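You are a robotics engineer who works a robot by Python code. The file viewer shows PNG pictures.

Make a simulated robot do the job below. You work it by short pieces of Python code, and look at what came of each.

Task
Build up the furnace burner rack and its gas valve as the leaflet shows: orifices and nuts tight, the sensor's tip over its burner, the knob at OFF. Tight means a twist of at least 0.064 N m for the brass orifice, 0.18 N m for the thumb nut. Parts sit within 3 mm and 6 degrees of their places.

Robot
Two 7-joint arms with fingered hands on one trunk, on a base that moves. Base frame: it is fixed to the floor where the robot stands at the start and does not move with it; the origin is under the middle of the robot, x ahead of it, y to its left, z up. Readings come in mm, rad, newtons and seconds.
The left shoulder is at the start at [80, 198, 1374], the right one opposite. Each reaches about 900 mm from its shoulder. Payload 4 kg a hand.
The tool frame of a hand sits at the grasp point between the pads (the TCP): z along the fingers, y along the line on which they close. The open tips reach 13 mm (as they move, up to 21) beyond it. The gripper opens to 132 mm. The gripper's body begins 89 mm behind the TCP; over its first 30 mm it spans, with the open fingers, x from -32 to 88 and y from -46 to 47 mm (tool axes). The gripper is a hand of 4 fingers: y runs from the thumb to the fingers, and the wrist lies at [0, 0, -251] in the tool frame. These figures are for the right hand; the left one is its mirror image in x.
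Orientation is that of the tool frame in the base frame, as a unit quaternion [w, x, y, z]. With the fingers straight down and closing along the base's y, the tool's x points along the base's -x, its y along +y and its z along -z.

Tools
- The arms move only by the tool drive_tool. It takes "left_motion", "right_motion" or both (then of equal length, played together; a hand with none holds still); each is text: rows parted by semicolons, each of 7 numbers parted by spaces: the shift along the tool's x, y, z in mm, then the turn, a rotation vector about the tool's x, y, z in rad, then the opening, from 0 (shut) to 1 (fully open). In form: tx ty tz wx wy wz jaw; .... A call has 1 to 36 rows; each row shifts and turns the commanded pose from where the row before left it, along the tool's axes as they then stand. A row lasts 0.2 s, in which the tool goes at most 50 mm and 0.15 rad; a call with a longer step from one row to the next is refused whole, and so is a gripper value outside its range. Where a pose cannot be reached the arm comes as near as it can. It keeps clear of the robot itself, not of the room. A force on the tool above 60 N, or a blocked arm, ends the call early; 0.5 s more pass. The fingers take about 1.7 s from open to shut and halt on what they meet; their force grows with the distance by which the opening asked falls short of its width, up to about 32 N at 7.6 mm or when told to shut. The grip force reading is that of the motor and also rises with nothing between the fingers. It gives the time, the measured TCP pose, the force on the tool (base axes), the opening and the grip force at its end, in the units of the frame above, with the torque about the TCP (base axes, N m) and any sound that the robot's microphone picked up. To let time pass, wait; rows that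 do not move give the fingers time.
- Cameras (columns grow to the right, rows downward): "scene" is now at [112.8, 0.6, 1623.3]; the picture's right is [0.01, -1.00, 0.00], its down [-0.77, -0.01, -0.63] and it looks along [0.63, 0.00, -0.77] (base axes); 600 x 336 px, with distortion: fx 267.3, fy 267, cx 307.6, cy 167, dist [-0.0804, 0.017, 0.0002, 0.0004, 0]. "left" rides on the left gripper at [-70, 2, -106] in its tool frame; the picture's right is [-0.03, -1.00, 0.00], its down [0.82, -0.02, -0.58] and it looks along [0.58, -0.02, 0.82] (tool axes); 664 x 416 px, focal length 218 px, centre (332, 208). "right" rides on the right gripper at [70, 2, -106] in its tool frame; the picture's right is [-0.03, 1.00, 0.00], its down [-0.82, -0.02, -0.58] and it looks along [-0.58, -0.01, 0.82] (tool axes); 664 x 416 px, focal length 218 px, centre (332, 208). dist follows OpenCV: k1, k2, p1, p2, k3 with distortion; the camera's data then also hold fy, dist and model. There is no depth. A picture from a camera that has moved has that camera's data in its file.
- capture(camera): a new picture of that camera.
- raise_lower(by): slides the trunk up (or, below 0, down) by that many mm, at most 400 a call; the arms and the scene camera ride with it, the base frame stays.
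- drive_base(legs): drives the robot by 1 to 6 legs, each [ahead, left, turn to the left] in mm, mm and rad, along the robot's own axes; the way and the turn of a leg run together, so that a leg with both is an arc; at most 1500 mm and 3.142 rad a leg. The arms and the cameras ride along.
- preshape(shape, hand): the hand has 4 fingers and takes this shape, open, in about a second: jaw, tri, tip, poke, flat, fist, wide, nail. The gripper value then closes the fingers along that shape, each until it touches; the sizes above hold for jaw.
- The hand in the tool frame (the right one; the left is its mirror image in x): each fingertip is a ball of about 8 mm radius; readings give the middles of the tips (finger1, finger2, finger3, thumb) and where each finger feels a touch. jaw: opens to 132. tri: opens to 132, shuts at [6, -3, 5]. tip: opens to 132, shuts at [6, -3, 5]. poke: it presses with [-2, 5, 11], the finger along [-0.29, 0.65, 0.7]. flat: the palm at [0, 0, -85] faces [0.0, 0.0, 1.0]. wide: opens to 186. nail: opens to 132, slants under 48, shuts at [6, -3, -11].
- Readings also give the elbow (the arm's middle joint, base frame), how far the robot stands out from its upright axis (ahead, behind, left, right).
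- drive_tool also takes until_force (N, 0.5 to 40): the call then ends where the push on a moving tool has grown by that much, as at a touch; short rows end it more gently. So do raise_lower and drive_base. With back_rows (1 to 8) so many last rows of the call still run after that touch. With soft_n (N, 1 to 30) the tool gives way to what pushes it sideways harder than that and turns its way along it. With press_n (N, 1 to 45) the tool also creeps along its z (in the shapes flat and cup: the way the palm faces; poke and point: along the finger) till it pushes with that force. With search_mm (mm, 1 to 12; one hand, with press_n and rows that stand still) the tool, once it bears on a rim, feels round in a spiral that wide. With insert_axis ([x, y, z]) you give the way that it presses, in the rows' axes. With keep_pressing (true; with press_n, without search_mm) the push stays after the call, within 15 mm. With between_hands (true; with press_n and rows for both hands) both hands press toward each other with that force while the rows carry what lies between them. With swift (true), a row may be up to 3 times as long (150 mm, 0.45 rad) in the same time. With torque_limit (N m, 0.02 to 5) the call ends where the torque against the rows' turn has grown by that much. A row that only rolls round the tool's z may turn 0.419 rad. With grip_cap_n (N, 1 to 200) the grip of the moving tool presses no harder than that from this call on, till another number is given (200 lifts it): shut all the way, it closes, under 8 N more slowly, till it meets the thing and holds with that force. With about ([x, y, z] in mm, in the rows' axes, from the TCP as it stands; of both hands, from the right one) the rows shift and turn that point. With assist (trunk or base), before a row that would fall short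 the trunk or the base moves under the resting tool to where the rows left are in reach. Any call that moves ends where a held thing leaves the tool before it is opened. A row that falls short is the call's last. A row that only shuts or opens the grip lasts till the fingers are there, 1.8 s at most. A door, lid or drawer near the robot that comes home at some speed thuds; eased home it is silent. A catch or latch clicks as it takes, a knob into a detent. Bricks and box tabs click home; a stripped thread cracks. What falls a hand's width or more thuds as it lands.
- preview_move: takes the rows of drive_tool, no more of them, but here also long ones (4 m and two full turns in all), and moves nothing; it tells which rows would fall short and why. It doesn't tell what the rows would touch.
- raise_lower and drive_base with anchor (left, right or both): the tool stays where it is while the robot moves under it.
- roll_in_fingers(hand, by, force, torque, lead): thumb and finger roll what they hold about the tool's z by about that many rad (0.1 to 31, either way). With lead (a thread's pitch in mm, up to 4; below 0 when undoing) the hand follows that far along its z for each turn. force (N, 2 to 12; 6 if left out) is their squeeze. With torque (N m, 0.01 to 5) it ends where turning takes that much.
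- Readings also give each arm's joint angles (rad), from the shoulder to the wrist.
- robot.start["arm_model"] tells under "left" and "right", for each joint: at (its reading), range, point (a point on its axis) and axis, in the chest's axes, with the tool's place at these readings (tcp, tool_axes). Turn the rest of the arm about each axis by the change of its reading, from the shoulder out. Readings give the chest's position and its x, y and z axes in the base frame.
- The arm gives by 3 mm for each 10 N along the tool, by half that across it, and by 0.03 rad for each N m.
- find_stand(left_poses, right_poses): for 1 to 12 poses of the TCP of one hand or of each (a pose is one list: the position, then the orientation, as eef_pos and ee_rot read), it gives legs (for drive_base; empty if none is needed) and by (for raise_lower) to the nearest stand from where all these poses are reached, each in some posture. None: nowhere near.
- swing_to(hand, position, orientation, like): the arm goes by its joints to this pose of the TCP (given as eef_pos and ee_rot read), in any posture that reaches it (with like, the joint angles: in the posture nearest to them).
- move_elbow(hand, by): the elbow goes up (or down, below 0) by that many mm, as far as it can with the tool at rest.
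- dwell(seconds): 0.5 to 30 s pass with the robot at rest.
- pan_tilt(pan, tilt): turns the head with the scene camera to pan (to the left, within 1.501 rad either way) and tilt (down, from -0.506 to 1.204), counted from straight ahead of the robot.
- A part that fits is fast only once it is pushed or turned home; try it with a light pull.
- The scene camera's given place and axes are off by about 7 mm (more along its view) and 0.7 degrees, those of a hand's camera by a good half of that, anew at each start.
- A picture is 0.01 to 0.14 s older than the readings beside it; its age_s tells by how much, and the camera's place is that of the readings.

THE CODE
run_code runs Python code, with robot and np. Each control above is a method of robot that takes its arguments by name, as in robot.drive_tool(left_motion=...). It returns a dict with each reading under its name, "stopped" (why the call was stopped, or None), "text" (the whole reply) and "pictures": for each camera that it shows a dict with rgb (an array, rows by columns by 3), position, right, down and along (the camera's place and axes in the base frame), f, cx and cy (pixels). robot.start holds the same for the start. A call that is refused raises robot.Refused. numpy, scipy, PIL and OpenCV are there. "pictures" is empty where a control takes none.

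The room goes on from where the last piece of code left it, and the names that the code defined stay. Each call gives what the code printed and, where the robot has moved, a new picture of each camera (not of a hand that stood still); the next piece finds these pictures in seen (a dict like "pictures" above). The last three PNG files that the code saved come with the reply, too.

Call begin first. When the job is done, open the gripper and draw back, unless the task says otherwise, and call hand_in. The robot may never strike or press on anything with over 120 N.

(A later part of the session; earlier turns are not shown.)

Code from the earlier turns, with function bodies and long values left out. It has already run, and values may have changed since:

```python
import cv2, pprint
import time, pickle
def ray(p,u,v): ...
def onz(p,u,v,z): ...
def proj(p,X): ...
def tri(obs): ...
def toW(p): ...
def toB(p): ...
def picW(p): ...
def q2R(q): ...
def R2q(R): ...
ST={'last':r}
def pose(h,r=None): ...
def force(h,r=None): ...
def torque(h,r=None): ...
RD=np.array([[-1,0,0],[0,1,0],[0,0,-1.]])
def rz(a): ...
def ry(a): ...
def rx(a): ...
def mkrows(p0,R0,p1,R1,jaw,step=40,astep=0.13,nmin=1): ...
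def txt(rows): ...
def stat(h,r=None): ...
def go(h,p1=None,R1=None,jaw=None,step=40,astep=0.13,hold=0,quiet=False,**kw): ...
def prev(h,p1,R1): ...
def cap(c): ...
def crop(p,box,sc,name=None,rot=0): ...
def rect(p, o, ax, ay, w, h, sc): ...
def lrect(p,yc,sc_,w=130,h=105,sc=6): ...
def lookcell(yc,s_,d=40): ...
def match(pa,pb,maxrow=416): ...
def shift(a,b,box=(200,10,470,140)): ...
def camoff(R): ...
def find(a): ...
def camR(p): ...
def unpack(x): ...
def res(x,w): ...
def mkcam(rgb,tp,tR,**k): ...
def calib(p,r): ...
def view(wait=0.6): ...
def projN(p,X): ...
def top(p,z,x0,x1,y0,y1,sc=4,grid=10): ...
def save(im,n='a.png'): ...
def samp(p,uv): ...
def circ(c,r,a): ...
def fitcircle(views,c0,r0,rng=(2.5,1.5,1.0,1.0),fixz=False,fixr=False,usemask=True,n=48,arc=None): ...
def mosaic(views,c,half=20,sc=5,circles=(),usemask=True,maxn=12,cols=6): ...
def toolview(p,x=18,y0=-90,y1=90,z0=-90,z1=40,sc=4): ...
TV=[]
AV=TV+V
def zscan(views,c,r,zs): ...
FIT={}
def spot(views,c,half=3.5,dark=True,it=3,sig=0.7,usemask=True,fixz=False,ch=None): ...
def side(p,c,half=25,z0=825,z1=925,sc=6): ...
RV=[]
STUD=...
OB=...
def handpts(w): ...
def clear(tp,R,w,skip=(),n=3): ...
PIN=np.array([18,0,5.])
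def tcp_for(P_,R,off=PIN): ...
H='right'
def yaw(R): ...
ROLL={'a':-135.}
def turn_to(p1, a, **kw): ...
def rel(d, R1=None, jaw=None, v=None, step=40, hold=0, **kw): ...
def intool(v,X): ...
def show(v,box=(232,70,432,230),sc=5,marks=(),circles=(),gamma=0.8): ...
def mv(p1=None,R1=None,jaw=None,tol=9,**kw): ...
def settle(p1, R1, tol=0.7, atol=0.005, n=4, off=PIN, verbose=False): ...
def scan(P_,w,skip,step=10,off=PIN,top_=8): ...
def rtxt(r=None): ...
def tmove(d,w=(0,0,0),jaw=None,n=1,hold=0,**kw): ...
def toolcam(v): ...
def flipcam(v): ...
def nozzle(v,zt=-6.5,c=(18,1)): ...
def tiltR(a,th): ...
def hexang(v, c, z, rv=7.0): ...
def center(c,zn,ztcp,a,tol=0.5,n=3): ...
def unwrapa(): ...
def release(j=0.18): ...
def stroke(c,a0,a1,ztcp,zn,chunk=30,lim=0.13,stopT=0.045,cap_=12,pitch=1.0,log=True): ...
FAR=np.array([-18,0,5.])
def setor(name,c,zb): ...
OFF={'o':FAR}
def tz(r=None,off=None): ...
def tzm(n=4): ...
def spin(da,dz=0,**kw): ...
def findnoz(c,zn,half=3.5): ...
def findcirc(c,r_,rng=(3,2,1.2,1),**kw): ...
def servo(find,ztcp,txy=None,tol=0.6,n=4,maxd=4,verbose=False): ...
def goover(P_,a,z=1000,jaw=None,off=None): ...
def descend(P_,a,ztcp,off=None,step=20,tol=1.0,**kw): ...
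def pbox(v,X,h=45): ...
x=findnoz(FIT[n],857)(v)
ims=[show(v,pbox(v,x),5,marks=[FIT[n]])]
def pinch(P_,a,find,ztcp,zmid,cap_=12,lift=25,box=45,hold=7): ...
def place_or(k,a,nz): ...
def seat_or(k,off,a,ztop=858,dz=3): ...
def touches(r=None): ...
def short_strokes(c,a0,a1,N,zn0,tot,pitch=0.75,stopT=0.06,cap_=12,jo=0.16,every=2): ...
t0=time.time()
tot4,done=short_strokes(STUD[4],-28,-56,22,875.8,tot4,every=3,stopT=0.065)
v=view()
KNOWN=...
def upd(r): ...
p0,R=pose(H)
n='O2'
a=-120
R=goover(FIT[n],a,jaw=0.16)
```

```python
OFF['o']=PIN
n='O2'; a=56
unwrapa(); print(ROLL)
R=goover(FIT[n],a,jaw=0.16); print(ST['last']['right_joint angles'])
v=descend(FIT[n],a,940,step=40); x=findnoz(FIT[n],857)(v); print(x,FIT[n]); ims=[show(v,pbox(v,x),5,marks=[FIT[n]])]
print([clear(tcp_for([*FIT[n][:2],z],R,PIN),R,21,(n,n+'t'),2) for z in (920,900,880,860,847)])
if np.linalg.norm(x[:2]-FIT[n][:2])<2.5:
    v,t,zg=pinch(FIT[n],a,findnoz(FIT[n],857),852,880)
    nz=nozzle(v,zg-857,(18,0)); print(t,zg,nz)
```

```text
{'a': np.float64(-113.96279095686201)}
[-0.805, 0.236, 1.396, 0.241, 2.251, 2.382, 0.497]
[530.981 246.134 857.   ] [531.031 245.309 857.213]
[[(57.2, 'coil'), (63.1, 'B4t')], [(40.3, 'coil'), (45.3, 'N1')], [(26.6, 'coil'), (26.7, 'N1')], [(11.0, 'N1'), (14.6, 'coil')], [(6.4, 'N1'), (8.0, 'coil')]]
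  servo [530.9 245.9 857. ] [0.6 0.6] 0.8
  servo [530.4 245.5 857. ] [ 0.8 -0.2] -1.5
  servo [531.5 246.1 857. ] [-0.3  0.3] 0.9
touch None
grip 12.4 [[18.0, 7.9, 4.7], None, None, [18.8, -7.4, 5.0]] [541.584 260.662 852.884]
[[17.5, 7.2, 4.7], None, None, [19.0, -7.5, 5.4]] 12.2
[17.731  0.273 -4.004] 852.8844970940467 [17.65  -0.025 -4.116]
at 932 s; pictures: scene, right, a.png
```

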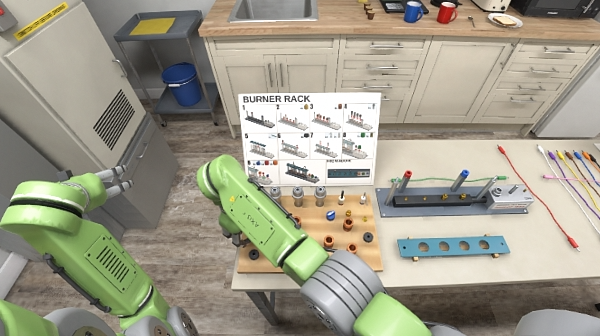

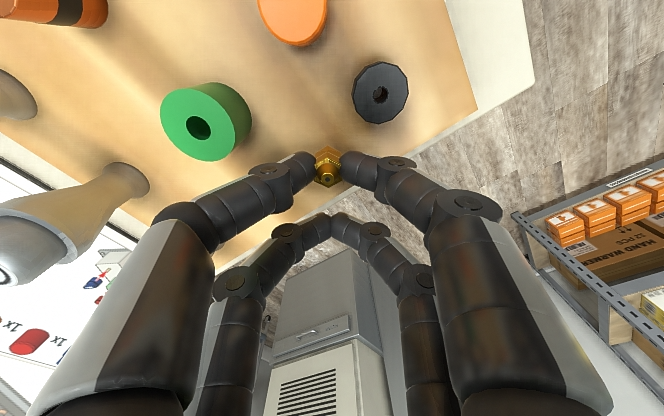

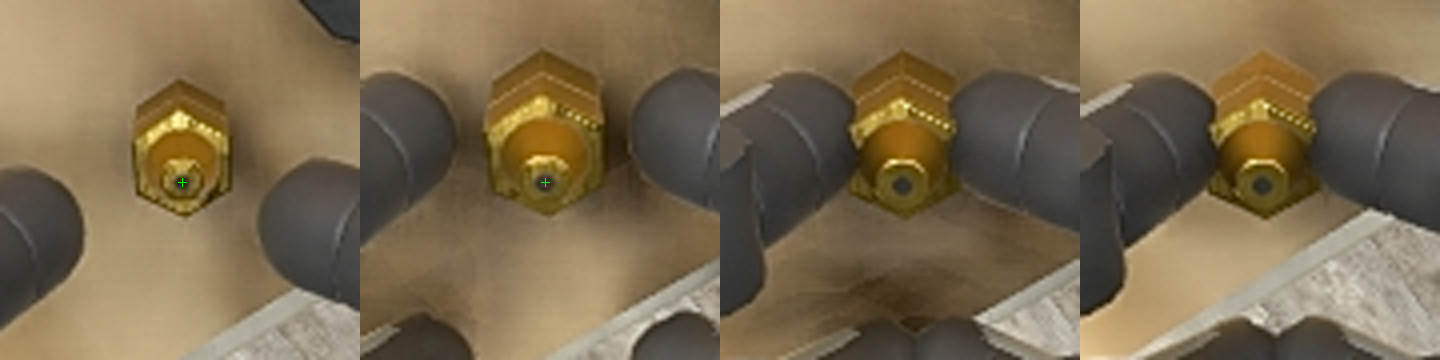

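```python
OB.pop('O2');OB.pop('O2t')
print([(a,c) for a in range(10,100,10) for c in [clear(tcp_for([*STUD[2][:2],864],rz(a)@RD,PIN),rz(a)@RD,22,n=1)[0]]])
v,off=place_or(2,82,nz)
v=seat_or(2,off,82)
```

```text
[(10, (-0.6, 'redS')), (20, (6.6, 'redS')), (30, (14.5, 'redS')), (40, (20.5, 'redS')), (50, (25.2, 'redS')), (60, (22.8, 'redS')), (70, (17.8, 'redS')), (80, (10.3, 'redS')), (90, (2.7, 'redS'))]
[[(50.2, 'redS')], [(33.9, 'redS')], [(22.4, 'redS')], [(14.5, 'redS')], [(10.4, 'redS')], [(9.4, 'redS')], [(9.1, 'redS')]]
[ 667.005 -273.648  858.       3.001] 0.33 [19.058 -0.394 32.363] [17.65  -0.025 18.584] [17.3    0.075 -4.116]
  settle [-0.5  0.7 -0.3] [ 3.  2. -5.]
  settle [0.  0.8 1.5] [ 3.   1.9 -3.7]
  settle [ 0.5 -0.7 -1. ] [-6.3  1.8  4.9]
  settle [0.8 1.4 0.7] [ 2.6 -6.2 -3.9]
  settle [ 0.4 -0.7 -0.5] [ 4.  -0.5  5.8]
  settle [-0.5 -1.3 -0. ] [-5.3 -0.2 -3.7]
  >> 956.1 {'stopped in row 8 (right hand)': "the force on the tool changed by as much as was asked; the commanded pose now lies on the row's line, as far along as the tool got"}
right t 956.1 p [ 670.2 -253.4  876.6] z [-0.     0.004 -1.   ] y [-0.991  0.136  0.001] F [-0.3 -0.1  0.9] T [-0.03  0.01  0.  ] w 6.0 g 11.9 stop stopped in row 8 (right hand): the force on the tool changed by as much as was asked; the commanded pose now lies on the row's line, as far along as the tool got
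bottom [ 668.299 -270.957  857.367] [16.925  0.575 -4.116] [-0.3, 0.05, 1.59] [[18.2, 7.3, 5.5], None, None, [19.3, -6.4, 5.4]]
at 958 s; pictures: scene, right, a.png
```

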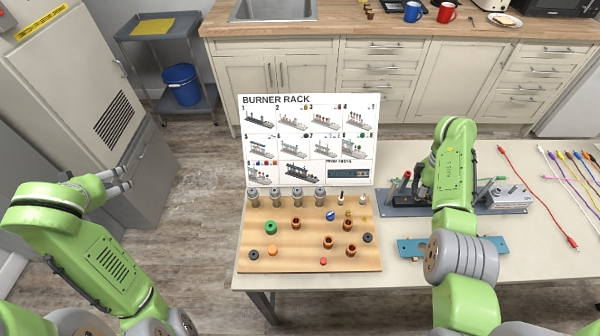

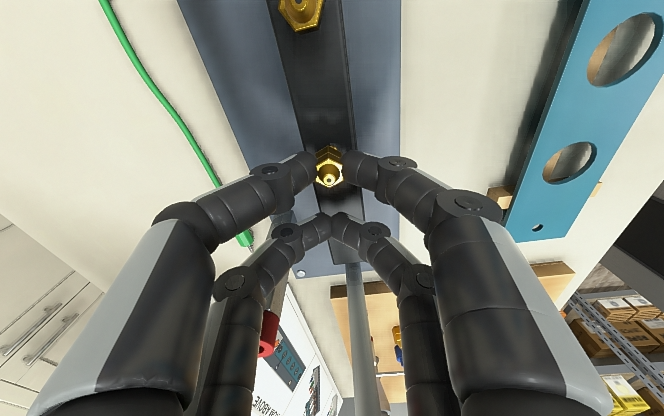

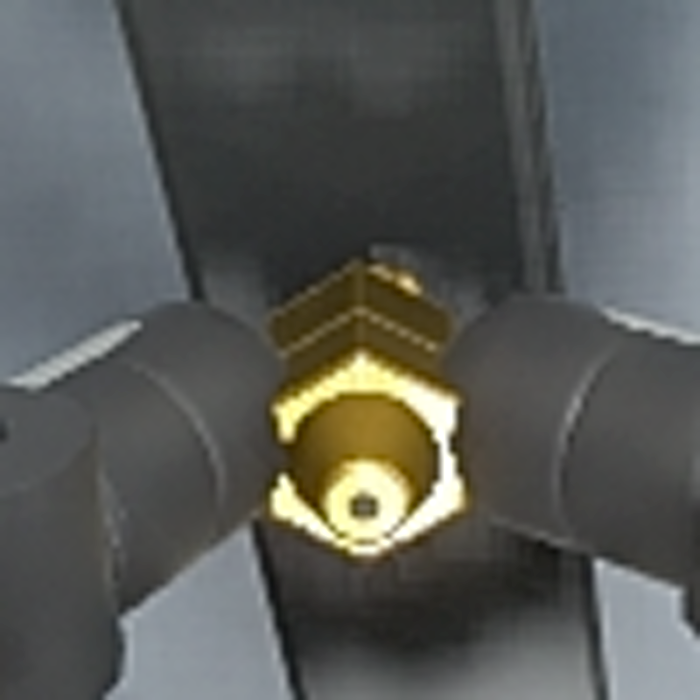

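```python
KNOWN|={'stopped in row %d (right hand)'%i for i in range(1,37)}
def nudge(P_,off,tol=0.5,n=6,gain=0.8,ztol=1.2,verbose=False):
    # bring tool point off to P_ by shifts only
    for i in range(n+1):
        v=view(0.5); e=np.array(P_,float)-(v['tp']+v['tR']@off)
        if verbose: print('  nudge',e.round(1))
        if (np.hypot(*e[:2])<tol and abs(e[2])<ztol) or i==n: return v,e
        tmove(v['tR'].T@(e*(gain if np.linalg.norm(e)<3 else 1)),n=max(1,int(np.linalg.norm(e)/8)))
def insert(c,ztop,off,depth,tries=4,f=2.5,extra=4,above=2.5,step=1.0):
    for k in range(tries):
        v,e=nudge([c[0],c[1],ztop+above],off)
        L=above+depth+extra; r=tmove([0,0,L],n=min(36,int(np.ceil(L/step))),until_force=f)
        v=view(0.5); b=v['tp']+v['tR']@off; print('try',k,'e',e.round(1),'bottom',b.round(1),'F',force(H).round(1),bool(r['stopped']))
        if ztop-b[2]>depth*0.6: return v,True
        tmove([0,0,-(above+ztop-b[2])])
    return v,False
tmove([0,0,-3]); v=view(); print(nozzle(v,-4.1,(18,0)),onz(toolcam(v),*( (329,143)),18.6))
save(show(v,(290,120,370,200),8))
off=np.array([17.8,0.3,18.6])
v,ok=insert(STUD[2],858,off,5.3); print(ok)
```

```text
[17.15   0.725 -4.1  ] [26.222  0.875 18.6  ]
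try 0 e [ 0.1 -0.7 -1. ] bottom [ 666.8 -272.9  854.3] F [-0.9 -0.5  0. ] True
True
at 969 s; pictures: scene, a.png
```

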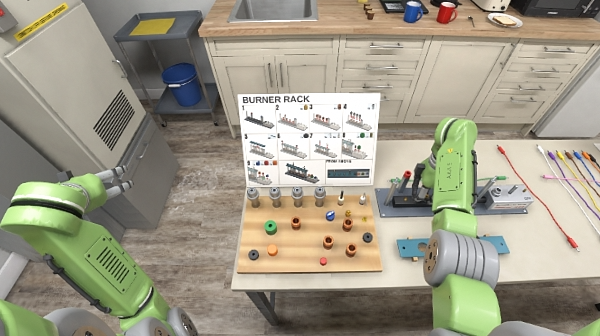

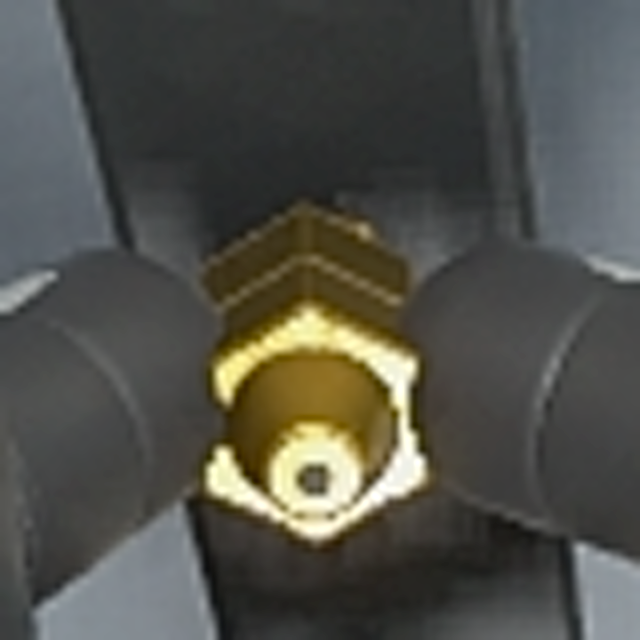

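```python
r=tmove([0,0,0],hold=8,press_n=2.5)
v=view(); print('bottom',v['tp']+v['tR']@off,ST['last']['right_mean force'])
unwrapa(); r=spin(unwrapa()-24,0.1,torque_limit=0.15); print(unwrapa(),tzm(2),touches())
tot2,done=short_strokes(STUD[2],84,24,16,875.8,58,every=2,stopT=0.065)
print(done)
v=view(); save(show(v,pbox(v,[*STUD[2][:2],866],50),7))
```

```text
bottom [ 666.776 -272.831  853.968] [0.38, -0.32, 2.62]
23.912780583946596 (-0.001, array([ 1. ,  2.5, -2.3])) [[18.6, 7.5, 4.6], None, None, [19.6, -6.2, 4.6]]
0 tot 118 a 84..24 T 0.007 F [-1.2 -1.3  0.1] g 12 t [18.7  0.  -5.1] hex 56   [0, 3] 
1 tot 178 a 84..24 T -0.005 F [-1.2 -2.2  0.4] g 12    [0, 3] 
2 tot 238 a 84..24 T -0.010 F [-0.6  1.1 -0.1] g 12 t [18.  -0.1 -4.3] hex 1   [0, 3] 
3 tot 298 a 84..24 T -0.001 F [-0.8  1.1  0. ] g 12    [0, 3] 
4 tot 357 a 84..24 T 0.012 F [-1.4 -1.   0.3] g 12 t [18.2  0.6 -4.5] hex 52   [0, 3] 
5 tot 417 a 84..24 T 0.016 F [-1.5 -1.1  0.1] g 12    [0, 3] 
6 tot 477 a 84..24 T 0.027 F [ 2.5 -2.1 -0.3] g 12 t [17.3  0.7 -4.8] hex 55   [0, 3] 
7 tot 537 a 84..24 T 0.010 F [-1.8 -1.4  2.3] g 12    [0, 3] 
8 tot 597 a 84..24 T 0.024 F [-0.1 -1.2 -0.2] g 12 t [18.   0.7 -4.8] hex 4   [0, 3] 
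9 tot 657 a 84..24 T -0.001 F [ 1.5 -0.3 -2. ] g 12    [0, 3] 
10 tot 716 a 84..24 T 0.028 F [-0.6 -0.1 -0.1] g 12 t [17.7 -0.3 -4. ] hex 0   [0, 3] 
11 tot 776 a 84..24 T 0.021 F [ 1.3 -0.2  0.2] g 12    [0, 3] 
12 tot 836 a 84..24 T 0.004 F [-0.4 -0.1 -2. ] g 12 t [18.2 -0.3 -4.3] hex 57   [0, 3] 
13 tot 896 a 84..24 T -0.037 F [-0.4  1.9 -0.2] g 12    [0, 3] 
14 tot 956 a 84..24 T 0.035 F [-0.8  0.8  0.2] g 12 t [18.3  0.1 -4.6] hex 51   [0, 3] 
15 tot 1016 a 84..24 T -0.003 F [-1.7  1.2  0.2] g 12    [0, 3] 
False
at 1128 s; pictures: scene, right, a.png
```

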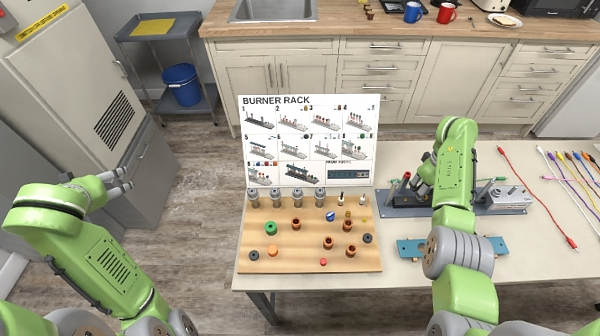

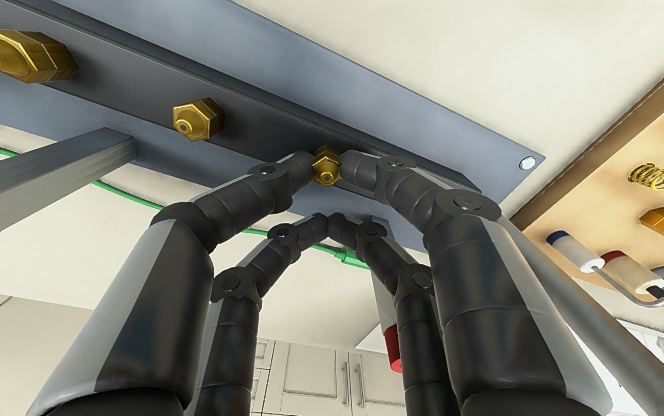

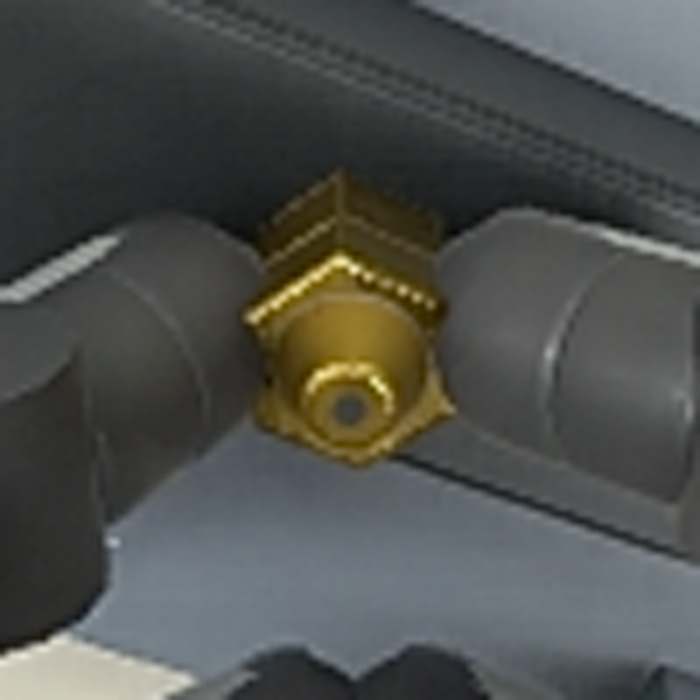

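```python
def finish(c,a0,a1,find,ztcp,target=0.10,N=4,step=10,cap_=12,jo=0.16,lim=0.16):
    for i in range(N):
        release(jo); spin(unwrapa()-a0)
        v,x,t=servo(find,ztcp,tol=0.7,n=2)
        tmove([0,0,0],jaw=0,hold=5,grip_cap_n=cap_); T=0
        while unwrapa()>a1+2:
            d=min(step if T<target*0.55 else step/2,unwrapa()-a1); r=spin(d,torque_limit=lim,rate=0.09); T,F=tzm(2)
            if T>target*0.5: T,F=tzm(6)
            print(' a %.0f T %.3f F %s'%(unwrapa(),T,F),r['stopped'] or '')
            if T>target: return True
            if np.linalg.norm(F)>10: return None
    return False
print(finish(STUD[2],84,24,findnoz(STUD[2],873.8,3),869.2,N=3))
v=view(); save(show(v,pbox(v,[*STUD[2][:2],866],50),7))
```

```text
a 74 T 0.030 F [-0.5  0.9 -0.5] 
 a 64 T 0.010 F [-0.7  0.8  0.2] 
 a 54 T 0.012 F [-0.2  0.7 -0.4] 
 a 44 T 0.033 F [-0.1  1.8  0. ] 
 a 34 T 0.066 F [-1.2  2.4  0. ] 
 a 29 T 0.078 F [-1.8  0.2 -0.3] 
 a 25 T 0.097 F [-2.   0.9  0.1] 
 a 74 T 0.112 F [ 0.8 -0.5 -0.1] 
True
at 1168 s; pictures: scene, right, a.png
```

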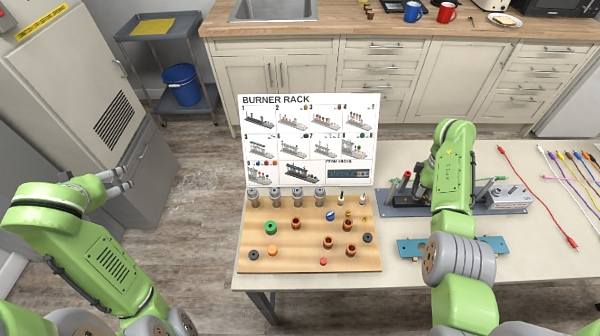

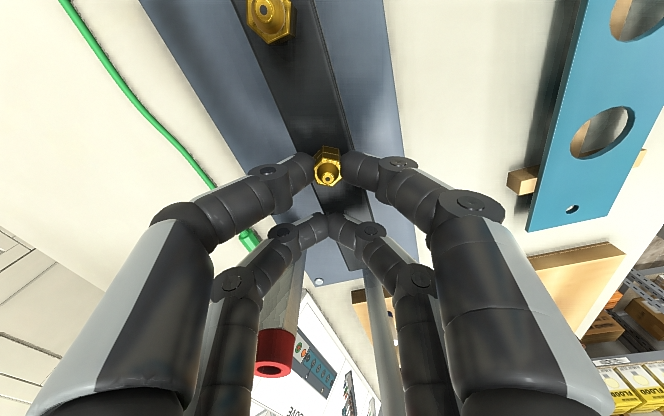

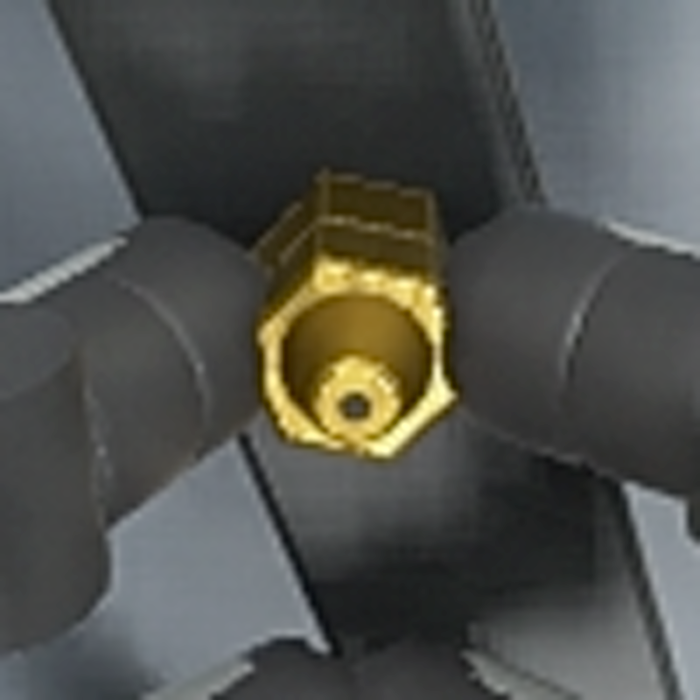

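```python
release(0.16); print(tzm(5)); spin(unwrapa()-55)
tmove([0,0,-60],n=6); p0,R=pose(H); mv([p0[0],p0[1],1000],R); setor('or2',STUD[2],851)
goover([620,-40],0,z=1000,jaw=1); 
KV=[]
for p_,a in [([620,-20,965],0),([640,10,965],0),([610,0,965],70),([600,-20,965],140)]:
    turn_to(p_,a); KV.append(view())
save(np.vstack([mosaic(KV,[612,23,z],22,6,cols=4) for z in (848,856,860)]+[mosaic(KV,[604,-77,852],22,6,cols=4)]))
save(np.hstack([side(TV[3],(612,23),20,825,875,8),side(TV[8],(612,23),20,825,875,8),side(TV[4],(604,-77),20,825,875,8),side(RV[1],(604,-77),20,825,875,8)]),'b.png')
for sk in (('S4',),('S4','knob'),('knob',)):
    res_=[]
    for th in (0,10,20,30):
        for a in range(-180,180,4):
            R=tiltR(a,th); c=clear(tcp_for([*FIT['O4'][:2],847],R,FAR),R,20,('O4','O4t')+sk,2); res_.append((c[0][0],th,a,c))
    res_.sort(key=lambda x:-x[0]); print(sk,[r_ for r_ in res_ if r_[1]==0][:3],res_[:2])
print('S4',scan([*FIT['S4'][:2],864],33,('S4',),5,PIN))
```

```text
(-0.009, array([ 0.1, -0.1, -0.3]))
('S4',) [(-0.3, 0, -88, [(-0.3, 'knob'), (0.6, 'ign')]), (-1.2, 0, -84, [(-1.2, 'ign'), (-0.9, 'ignt')]), (-2.5, 0, -92, [(-2.5, 'knob'), (-1.4, 'ign')])] [(-0.3, 0, -88, [(-0.3, 'knob'), (0.6, 'ign')]), (-0.6, 10, -80, [(-0.6, 'ignt'), (-0.1, 'ign')])]
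('S4', 'knob') [(3.7, 0, -32, [(3.7, 'sent5'), (5.2, 'ign')]), (3.1, 0, -36, [(3.1, 'ign'), (5.8, 'ignt')]), (1.1, 0, -40, [(1.1, 'ign'), (2.9, 'ignt')])] [(3.7, 0, -32, [(3.7, 'sent5'), (5.2, 'ign')]), (3.1, 0, -36, [(3.1, 'ign'), (5.8, 'ignt')])]
('knob',) [(-5.1, 0, -144, [(-5.1, 'ign'), (-4.4, 'sent1')]), (-6.6, 0, -148, [(-6.6, 'sent2'), (-4.3, 'sent1')]), (-6.7, 0, -76, [(-6.7, 'ignt'), (-5.4, 'S4')])] [(-3.1, 30, 60, [(-3.1, 'S4'), (-2.3, 'ignt')]), (-3.5, 20, 68, [(-3.5, 'sent2'), (-3.3, 'S4')])]
S4 [(160, (12.0, 'knob')), (-75, (10.9, 'N2')), (-170, (10.7, 'N2')), (165, (10.6, 'S2')), (55, (10.1, 'ignt')), (-70, (10.1, 'O4t')), (155, (9.6, 'S3')), (-165, (9.6, 'N2'))]
at 1187 s; pictures: scene, right, a.png, b.png
```

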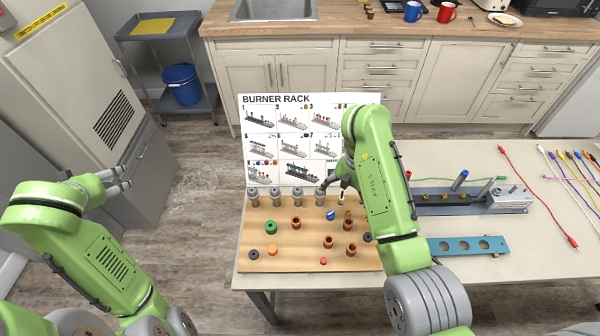

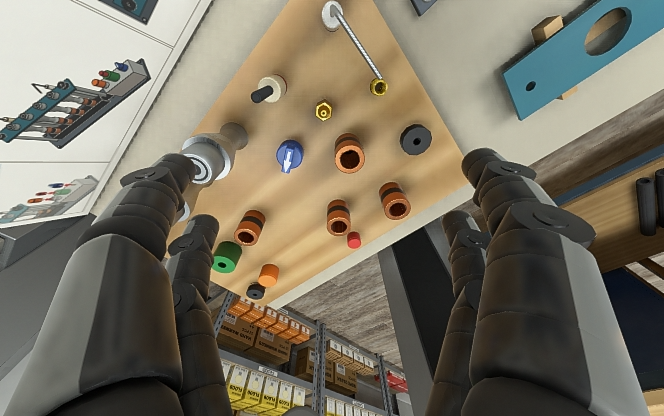

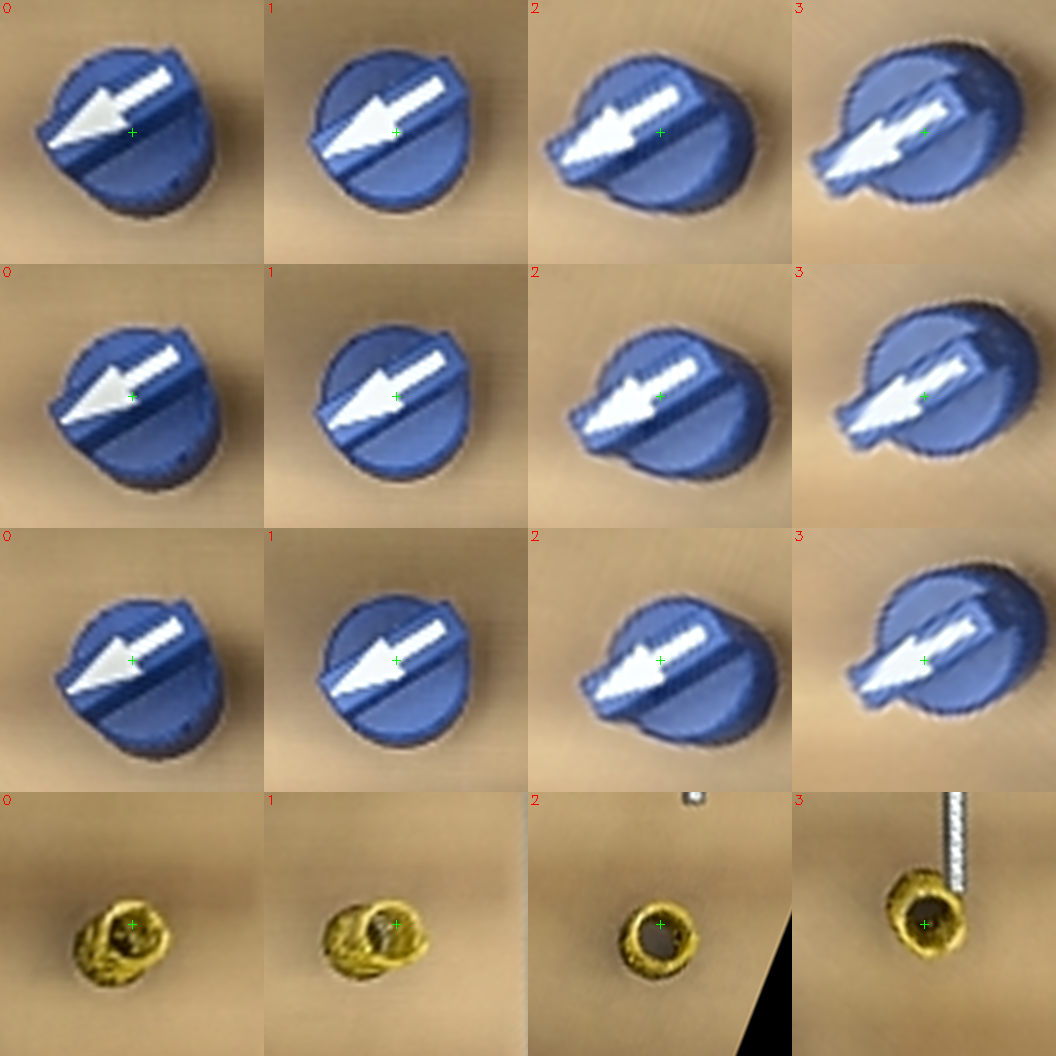

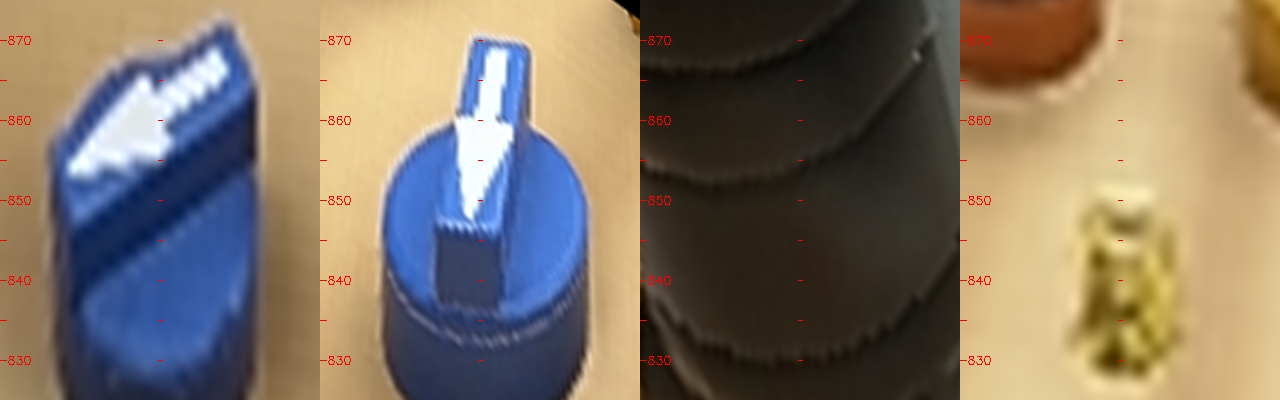

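```python
OB['knob']=(612,23.2,12.5,848)
for k in(-1,0,1): OB['knobf%d'%k]=(612-4.5*k,23.2+7.8*k,5,860)
OB['spring']=(603,-77,6.5,853)
OFF['o']=PIN
n='S4'; a=160
R=goover(FIT[n],a,z=965,jaw=0.26)
fs=findcirc(FIT[n][:3],8.9)
v=descend(FIT[n],a,925,step=40); x=fs(v); print(x,FIT[n],ST['last']['right_grip_width'])
print([clear(tcp_for([*FIT[n][:2],z],R,PIN),R,34,(n,),2) for z in (920,900,880,864)])
if np.linalg.norm(x[:2]-FIT[n][:2])<2.5:
    v,t,zg=pinch(FIT[n],a,fs,869,897,cap_=14,box=55,lift=48)
    x,e,k=fitcircle([flipcam(v)],[-t[0],t[1],870.7-zg],8.9,fixz=True,fixr=True,usemask=False); print(t,zg,x,e)
```

```text
[578.959 -24.087 870.706] [579.075 -24.34  870.706   8.948] 35.4
[[(45.4, 'S3'), (46.1, 'S2')], [(28.0, 'S3'), (29.0, 'S2')], [(15.1, 'S3'), (16.7, 'S2')], [(12.2, 'S3'), (12.5, 'S2')]]
  servo [578.3 -25.  870.7] [1.4 0.1] -0.8
  servo [578.2 -24.1 870.7] [0.  0.1] -0.0
touch None
grip 13.5 [[18.7, 13.1, 3.9], None, None, [18.0, -13.4, 4.5]] [561.301 -17.853 868.861]
[[18.8, 13.2, 3.9], None, None, [17.9, -13.3, 4.4]] 13.8
[18.028  0.119 -1.688] 868.8606968460774 [-17.652  -0.149   1.839   8.901] 0.22
at 1207 s; pictures: scene, right, a.png
```

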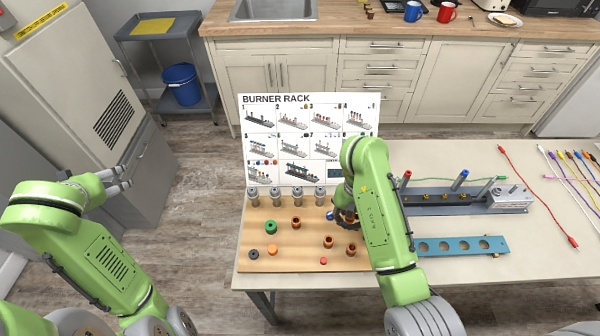

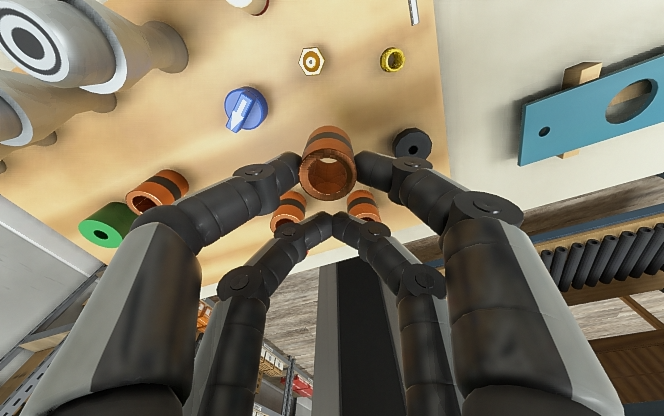

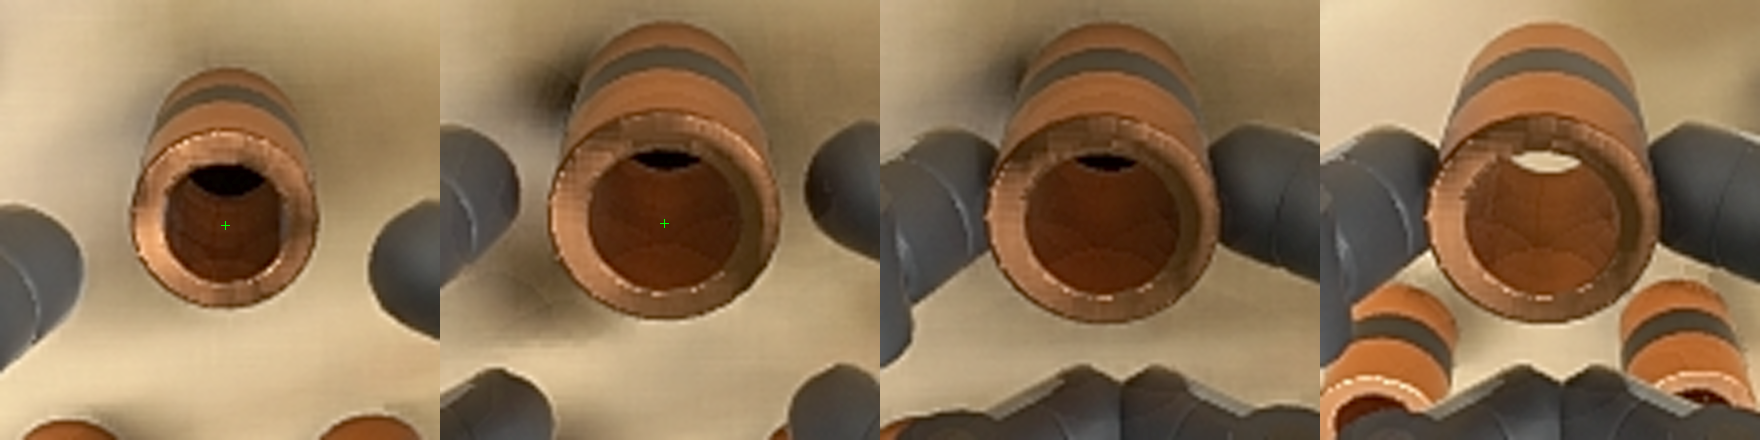

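```python
def putdown(P_,a,zt,jo,skip,ztravel=930,w=30):
    R=rz(a)@RD; print('clear',clear(tcp_for([P_[0],P_[1],zt-5],R,OFF['o']),R,w,skip,2))
    goover(P_,a,z=ztravel); descend(P_,a,zt+5,step=15)
    r=tmove([0,0,8],n=8,until_force=2); stat(H)
    tmove([0,0,0],jaw=jo,hold=3); v=view(); print(touches())
    tmove([0,0,-(ztravel-zt)],n=6); return v
v=putdown([517,115],160,868.9,0.28,('S4',),w=36)
v=view(); x,e,k=fitcircle([v],[517,115,870.7],8.9,rng=(4,2,1),fixz=True,fixr=True,usemask=False); print(x,e); FIT['S4']=x; OB['S4']=(*x[:2],13,871)
save(show(v,pbox(v,x[:3],60),5,circles=[x]))
KN=('knob','knobf-1','knobf0','knobf1')
for off_ in (PIN,FAR):
    print([(a,clear(tcp_for([612,23.2,854],rz(a)@RD,off_),rz(a)@RD,18,KN,1)[0]) for a in (120,-60)])
res_=[]
for th in (0,):
    for a in range(-180,180,2):
        R=tiltR(a,th); c=clear(tcp_for([*FIT['O4'][:2],847],R,FAR),R,20,('O4','O4t'),3); res_.append((c[0][0],th,a,c))
res_.sort(key=lambda x:-x[0]); print(res_[:4])
```

```text
clear [(15.6, 'orange'), (29.2, 'S2')]
right t 1213.1 p [500.9 122.2 868.6] z [ 0.005 -0.003 -1.   ] y [-0.343 -0.939  0.001] F [-0.7 -0.3 -0.9] T [-0.01  0.01  0.04] w 15.1 g 13.8 stop stopped in row 8 (right hand): the force on the tool changed by as much as was asked; the commanded pose now lies on the row's line, as far along as the tool got
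None
[516.92  116.038 870.7     8.901] 0.25
[(120, (-13.6, 'B1t')), (-60, (-13.6, 'B1t'))]
[(120, (-13.6, 'B1t')), (-60, (-13.6, 'B1t'))]
[(0.4, 0, -88, [(0.4, 'knob'), (0.6, 'ign'), (2.1, 'ignt')]), (-0.2, 0, -28, [(-0.2, 'knobf-1'), (0.1, 'knobf0'), (0.6, 'sent5')]), (-0.4, 0, -86, [(-0.4, 'ign'), (0.6, 'ignt'), (1.6, 'knob')]), (-0.7, 0, -90, [(-0.7, 'knob'), (0.1, 'ign'), (1.8, 'ignt')])]
at 1218 s; pictures: scene, right, a.png
```

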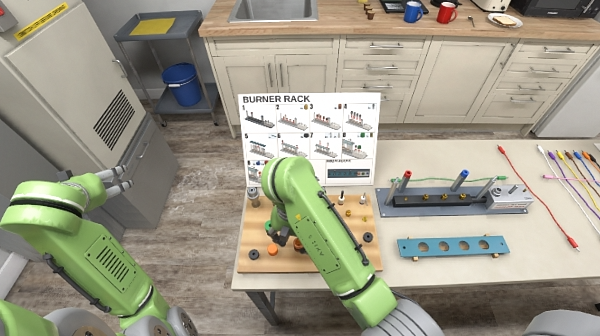

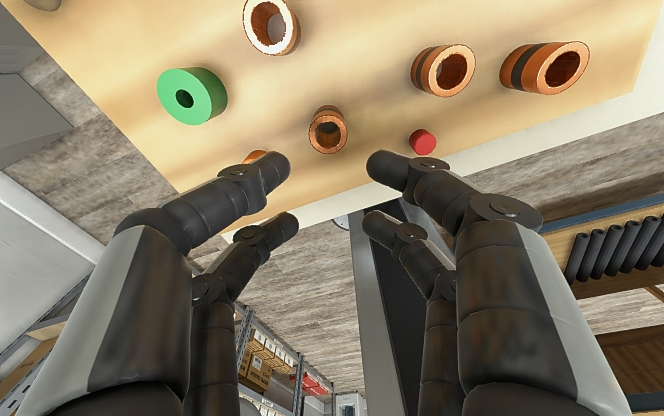

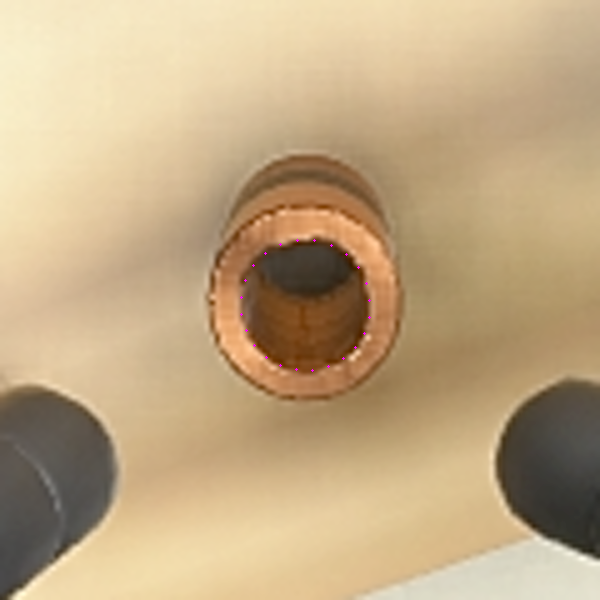

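```python
for z in (846,853):
    print(z,scan([612,23.2,z],31,KN,5,PIN,10))
for th in (0,-15,-25):
    print(th,[(a,clear(tcp_for([612,23.2,853],tiltR(a,th),PIN),tiltR(a,th),31,KN,2)) for a in (25,30,35,205,210,215)])
for th in (15,25,35):
    print(th,[(a,clear(tcp_for([612,23.2,853],tiltR(a,th),FAR),tiltR(a,th),31,KN,2)) for a in (25,30,35,205,210,215)])
```

```text
846 [(170, (11.5, 'O4')), (-150, (10.3, 'ignt')), (175, (10.0, 'O4')), (-155, (10.0, 'O4')), (-160, (8.8, 'O4')), (165, (8.8, 'B1')), (-180, (8.7, 'O4t')), (-165, (7.8, 'O4t')), (-175, (7.8, 'O4t')), (-170, (7.4, 'O4t'))]
853 [(-155, (13.8, 'O4t')), (175, (13.7, 'O4t')), (170, (12.8, 'B1')), (-160, (12.4, 'O4t')), (-180, (12.4, 'O4t')), (-165, (11.6, 'O4t')), (-175, (11.6, 'O4t')), (-170, (11.3, 'O4t')), (-150, (10.3, 'ignt')), (165, (8.9, 'B1'))]
0 [(25, [(-7.5, 'ignt'), (-0.6, 'B1')]), (30, [(-2.2, 'ignt'), (3.0, 'B1')]), (35, [(2.6, 'B1'), (2.9, 'ignt')]), (205, [(13.8, 'O4t'), (14.0, 'O4')]), (210, [(10.3, 'ignt'), (13.2, 'ign')]), (215, [(6.4, 'ignt'), (10.8, 'O4t')])]
-15 [(25, [(-6.4, 'ignt'), (0.4, 'B1')]), (30, [(-6.2, 'ignt'), (3.9, 'B1')]), (35, [(-4.4, 'ignt'), (3.5, 'B1')]), (205, [(2.0, 'ignt'), (10.9, 'ign')]), (210, [(-1.0, 'ignt'), (8.8, 'ign')]), (215, [(-3.5, 'ignt'), (7.3, 'ign')])]
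-25 [(25, [(0.7, 'ignt'), (2.1, 'B1')]), (30, [(-1.2, 'ignt'), (5.5, 'B1')]), (35, [(-2.1, 'ignt'), (5.1, 'B1')]), (205, [(-5.3, 'ignt'), (6.9, 'B1t')]), (210, [(-6.8, 'ignt'), (5.8, 'ign')]), (215, [(-6.4, 'ignt'), (4.9, 'ign')])]
15 [(25, [(2.0, 'ignt'), (10.9, 'ign')]), (30, [(-1.0, 'ignt'), (8.8, 'ign')]), (35, [(-3.5, 'ignt'), (7.3, 'ign')]), (205, [(-6.4, 'ignt'), (0.4, 'B1')]), (210, [(-6.2, 'ignt'), (3.9, 'B1')]), (215, [(-4.4, 'ignt'), (3.5, 'B1')])]
25 [(25, [(-5.3, 'ignt'), (7.1, 'ign')]), (30, [(-6.8, 'ignt'), (5.8, 'ign')]), (35, [(-6.4, 'ignt'), (4.9, 'ign')]), (205, [(0.7, 'ignt'), (2.1, 'B1')]), (210, [(-1.2, 'ignt'), (5.5, 'B1')]), (215, [(-2.1, 'ignt'), (5.1, 'B1')])]
35 [(25, [(-10.1, 'ignt'), (3.3, 'ign')]), (30, [(-8.1, 'ignt'), (2.5, 'ign')]), (35, [(-4.0, 'ignt'), (2.4, 'ign')]), (205, [(4.8, 'B1'), (6.3, 'ignt')]), (210, [(4.9, 'ignt'), (7.9, 'B1')]), (215, [(3.1, 'ignt'), (7.5, 'B1')])]
at 1218 s; pictures: none, as the robot has not moved
```

```python
x,e,k=fitcircle(KV+AV,[612.5,23.5,834.3],12.5,arc=(100,180),fixz=True); print(x,e,k); KC=x[:2].copy()
def arrow(v,c,z,half=16,sc=6):
    im=top(v,z,c[0]-half,c[0]+half,c[1]-half,c[1]+half,sc,0).astype('f')
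    yy,xx=np.mgrid[:im.shape[0],:im.shape[1]]; inr=np.hypot(yy-half*sc,xx-half*sc)<14*sc
    blue=(im[...,2]>im[...,0]+25)
    m=(im.min(2)>0.75*np.percentile(im.min(2)[inr],97))&(im[...,2]>im[...,0]-6)&inr
    n,lab,st,_=cv2.connectedComponentsWithStats(m.astype('u1')); m=lab==1+st[1:,4].argmax()
    Q=np.c_[c[0]+half-yy[m]/sc,c[1]+half-xx[m]/sc]; mu=Q.mean(0); d=np.linalg.svd(Q-mu,full_matrices=False)[2][0]
    s_=(Q-mu)@d; nn=np.array([-d[1],d[0]]); w=(Q-mu)@nn
    mid=(np.percentile(s_,0.5)+np.percentile(s_,99.5))/2
    if s_[np.abs(w)>2].mean()<mid: d=-d; mid=-mid
    return np.r_[mu+d*mid,z],np.degrees(np.arctan2(d[1],d[0])),np.ptp(s_)
for z in (857,859,861): print(z,[(a[0][:2].round(1),round(a[1]),round(a[2])) for a in [arrow(u,KC,z) for u in KV]])
```

```text
[613.005  23.443 834.301  12.64 ] 0.3 30
857 [(array([613.3,  25. ]), 122, 22), (array([612.6,  24.6]), 122, 22), (array([611.8,  26. ]), 122, 21), (array([612.2,  25.6]), 121, 22)]
859 [(array([612.7,  24.6]), 122, 22), (array([612.3,  24.5]), 122, 22), (array([611.5,  25.1]), 122, 21), (array([612.5,  24.7]), 121, 22)]
861 [(array([612.2,  24.1]), 122, 22), (array([611.9,  24.4]), 122, 22), (array([611.3,  24.3]), 122, 21), (array([612.9,  23.8]), 121, 22)]
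at 1218 s; pictures: none, as the robot has not moved
```

```python
OFF['o']=FAR; a=32
def fk(c):
    def f(v):
        m,az,_=arrow(v,c,860); return m-1.0*np.array([np.cos(np.radians(az)),np.sin(np.radians(az)),0])
    return f
R=goover(KC,a,z=965,jaw=0.25)
v=descend(KC,a,925,step=40); x=fk(KC)(v); print(x,ST['last']['right_grip_width'])
print([clear(tcp_for([*KC,z],R,FAR),R,33,KN,2) for z in (920,900,880,864,853)])
if np.linalg.norm(x[:2]-KC)<2.5:
    v,t,zg=pinch(KC,a,fk(KC),858,888,cap_=12,box=50,lift=48)
    print(t,zg)
```

```text
[612.509  22.779 860.   ] 33.6
[[(30.4, 'ignt'), (38.6, 'B1t')], [(19.8, 'ignt'), (35.0, 'B1')], [(12.9, 'ignt'), (24.2, 'ign')], [(8.8, 'ignt'), (15.6, 'ign')], [(7.5, 'ignt'), (10.7, 'ign')]]
  servo [612.9  22.7 860. ] [0.3 0.5] 1.1
  servo [612.4  22.9 860. ] [0.7 1.1] -1.5
  servo [612.9  23.5 860. ] [ 0.8 -0. ] 0.4
  servo [612.9  22.6 860. ] [-0.1 -0.4] -0.4
touch None
grip 12.0 [None, [-18.6, 13.4, 5.8], [-17.9, -12.3, 5.2], None] [597.332  13.317 857.648]
[None, [-18.2, 12.7, 5.1], [-18.3, -13.0, 4.7], None] 12.1
[-18.108  -0.354  -2.352] 857.6484739748387
at 1244 s; pictures: scene, right, a.png
```

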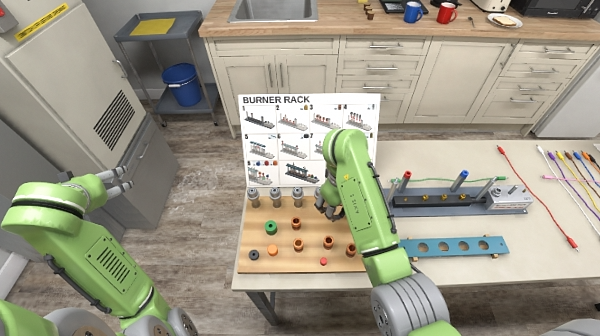

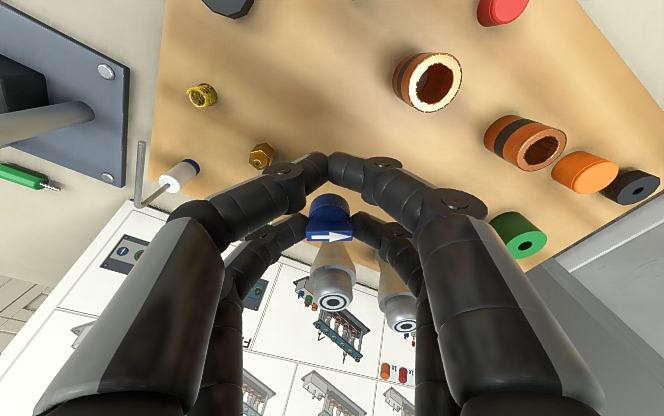

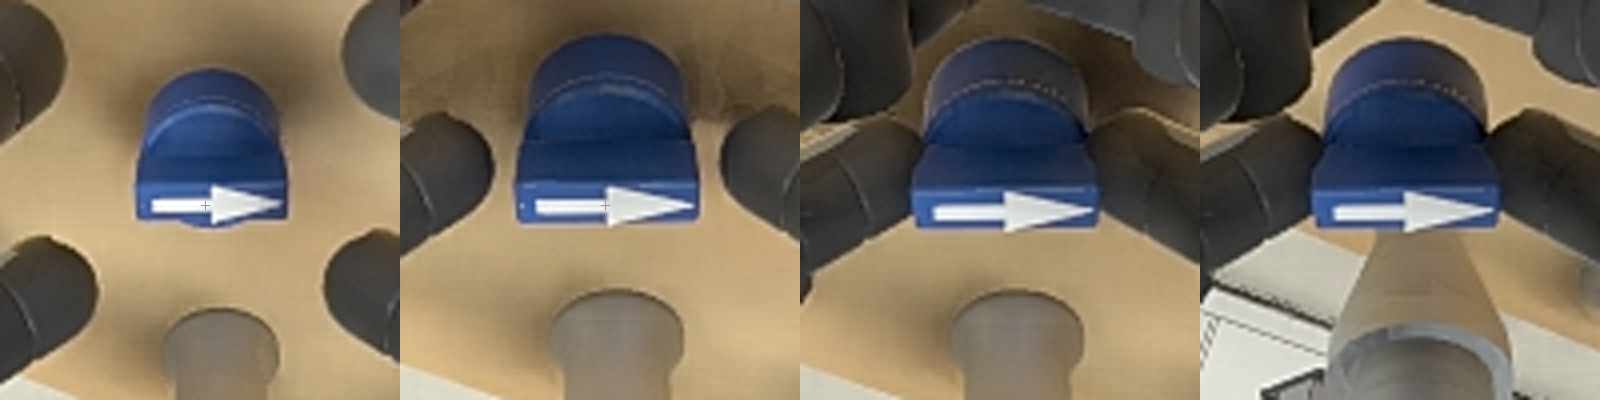

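```python
for k in KN: OB.pop(k)
res_=[]
for X_ in range(480,631,10):
    for Y_ in range(50,261,10):
        dmin=min(np.hypot(X_-o[0],Y_-o[1])-o[2] for o in OB.values())
        if dmin<35: continue
        for a in (0,32,60,90,-30):
            R=rz(a)@RD; c=clear(tcp_for([X_,Y_,853],R,FAR),R,36,(),1)[0]; res_.append((c[0],X_,Y_,a,c[1],round(dmin)))
res_.sort(reverse=True); print(res_[:8])
```

```text
[(14.4, 600, 50, 0, 'S1', 42), (14.2, 600, 50, 32, 'S2', 42), (12.3, 570, 260, -30, 'coil', 46), (11.0, 590, 60, 32, 'S1', 51), (10.7, 570, 260, 90, 'coil', 46), (9.6, 580, 60, 32, 'S2', 47), (9.4, 580, 70, 32, 'S1', 41), (8.8, 590, 50, 0, 'S2', 52)]
at 1244 s; pictures: none, as the robot has not moved
```

```python
v=putdown([588,60],32,857.6,0.26,(),ztravel=915,w=35)
tmove([0,0,-40],n=2)
v=view(); m,az,_=arrow(v,[588,60],860); print(m,az); KC=fk([588,60])(v)[:2]
OB['knob']=(*KC,12.5,848)
for k in(-1,0,1): OB['knobf%d'%k]=(KC[0]-4.5*k,KC[1]+7.8*k,5,860)
x,e,k=fitcircle(KV+AV,[661,-12,865],8.5); print('ign',x,e,k); FIT['ign']=x
x,e,k=fitcircle(KV+AV,[662,-76,865],7); print('sen',x,e,k); FIT['sen']=x
save(np.vstack([mosaic(KV+AV,FIT[n][:3],14,8,[FIT[n]],maxn=6) for n in ('ign','sen')]+[mosaic(KV+AV,[636,-78,893],28,4,maxn=6)]))
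```

```text
clear [(12.1, 'S1'), (12.9, 'S2')]
right t 1256.2 p [573.4  52.  856.4] z [-0.001 -0.002 -1.   ] y [-0.53   0.848 -0.001] F [-0.5 -0.4  0.5] T [-0.    0.02  0.  ] w 8.9 g 12.2 stop stopped in row 8 (right hand): the force on the tool changed by as much as was asked; the commanded pose now lies on the row's line, as far along as the tool got
None
[589.467  61.828 860.   ] 121.99580548462649
ign [662.495 -11.775 864.027   8.835] 0.28 28
sen [663.325 -77.566 864.226   6.869] 0.29 25
at 1261 s; pictures: scene, right, a.png
```

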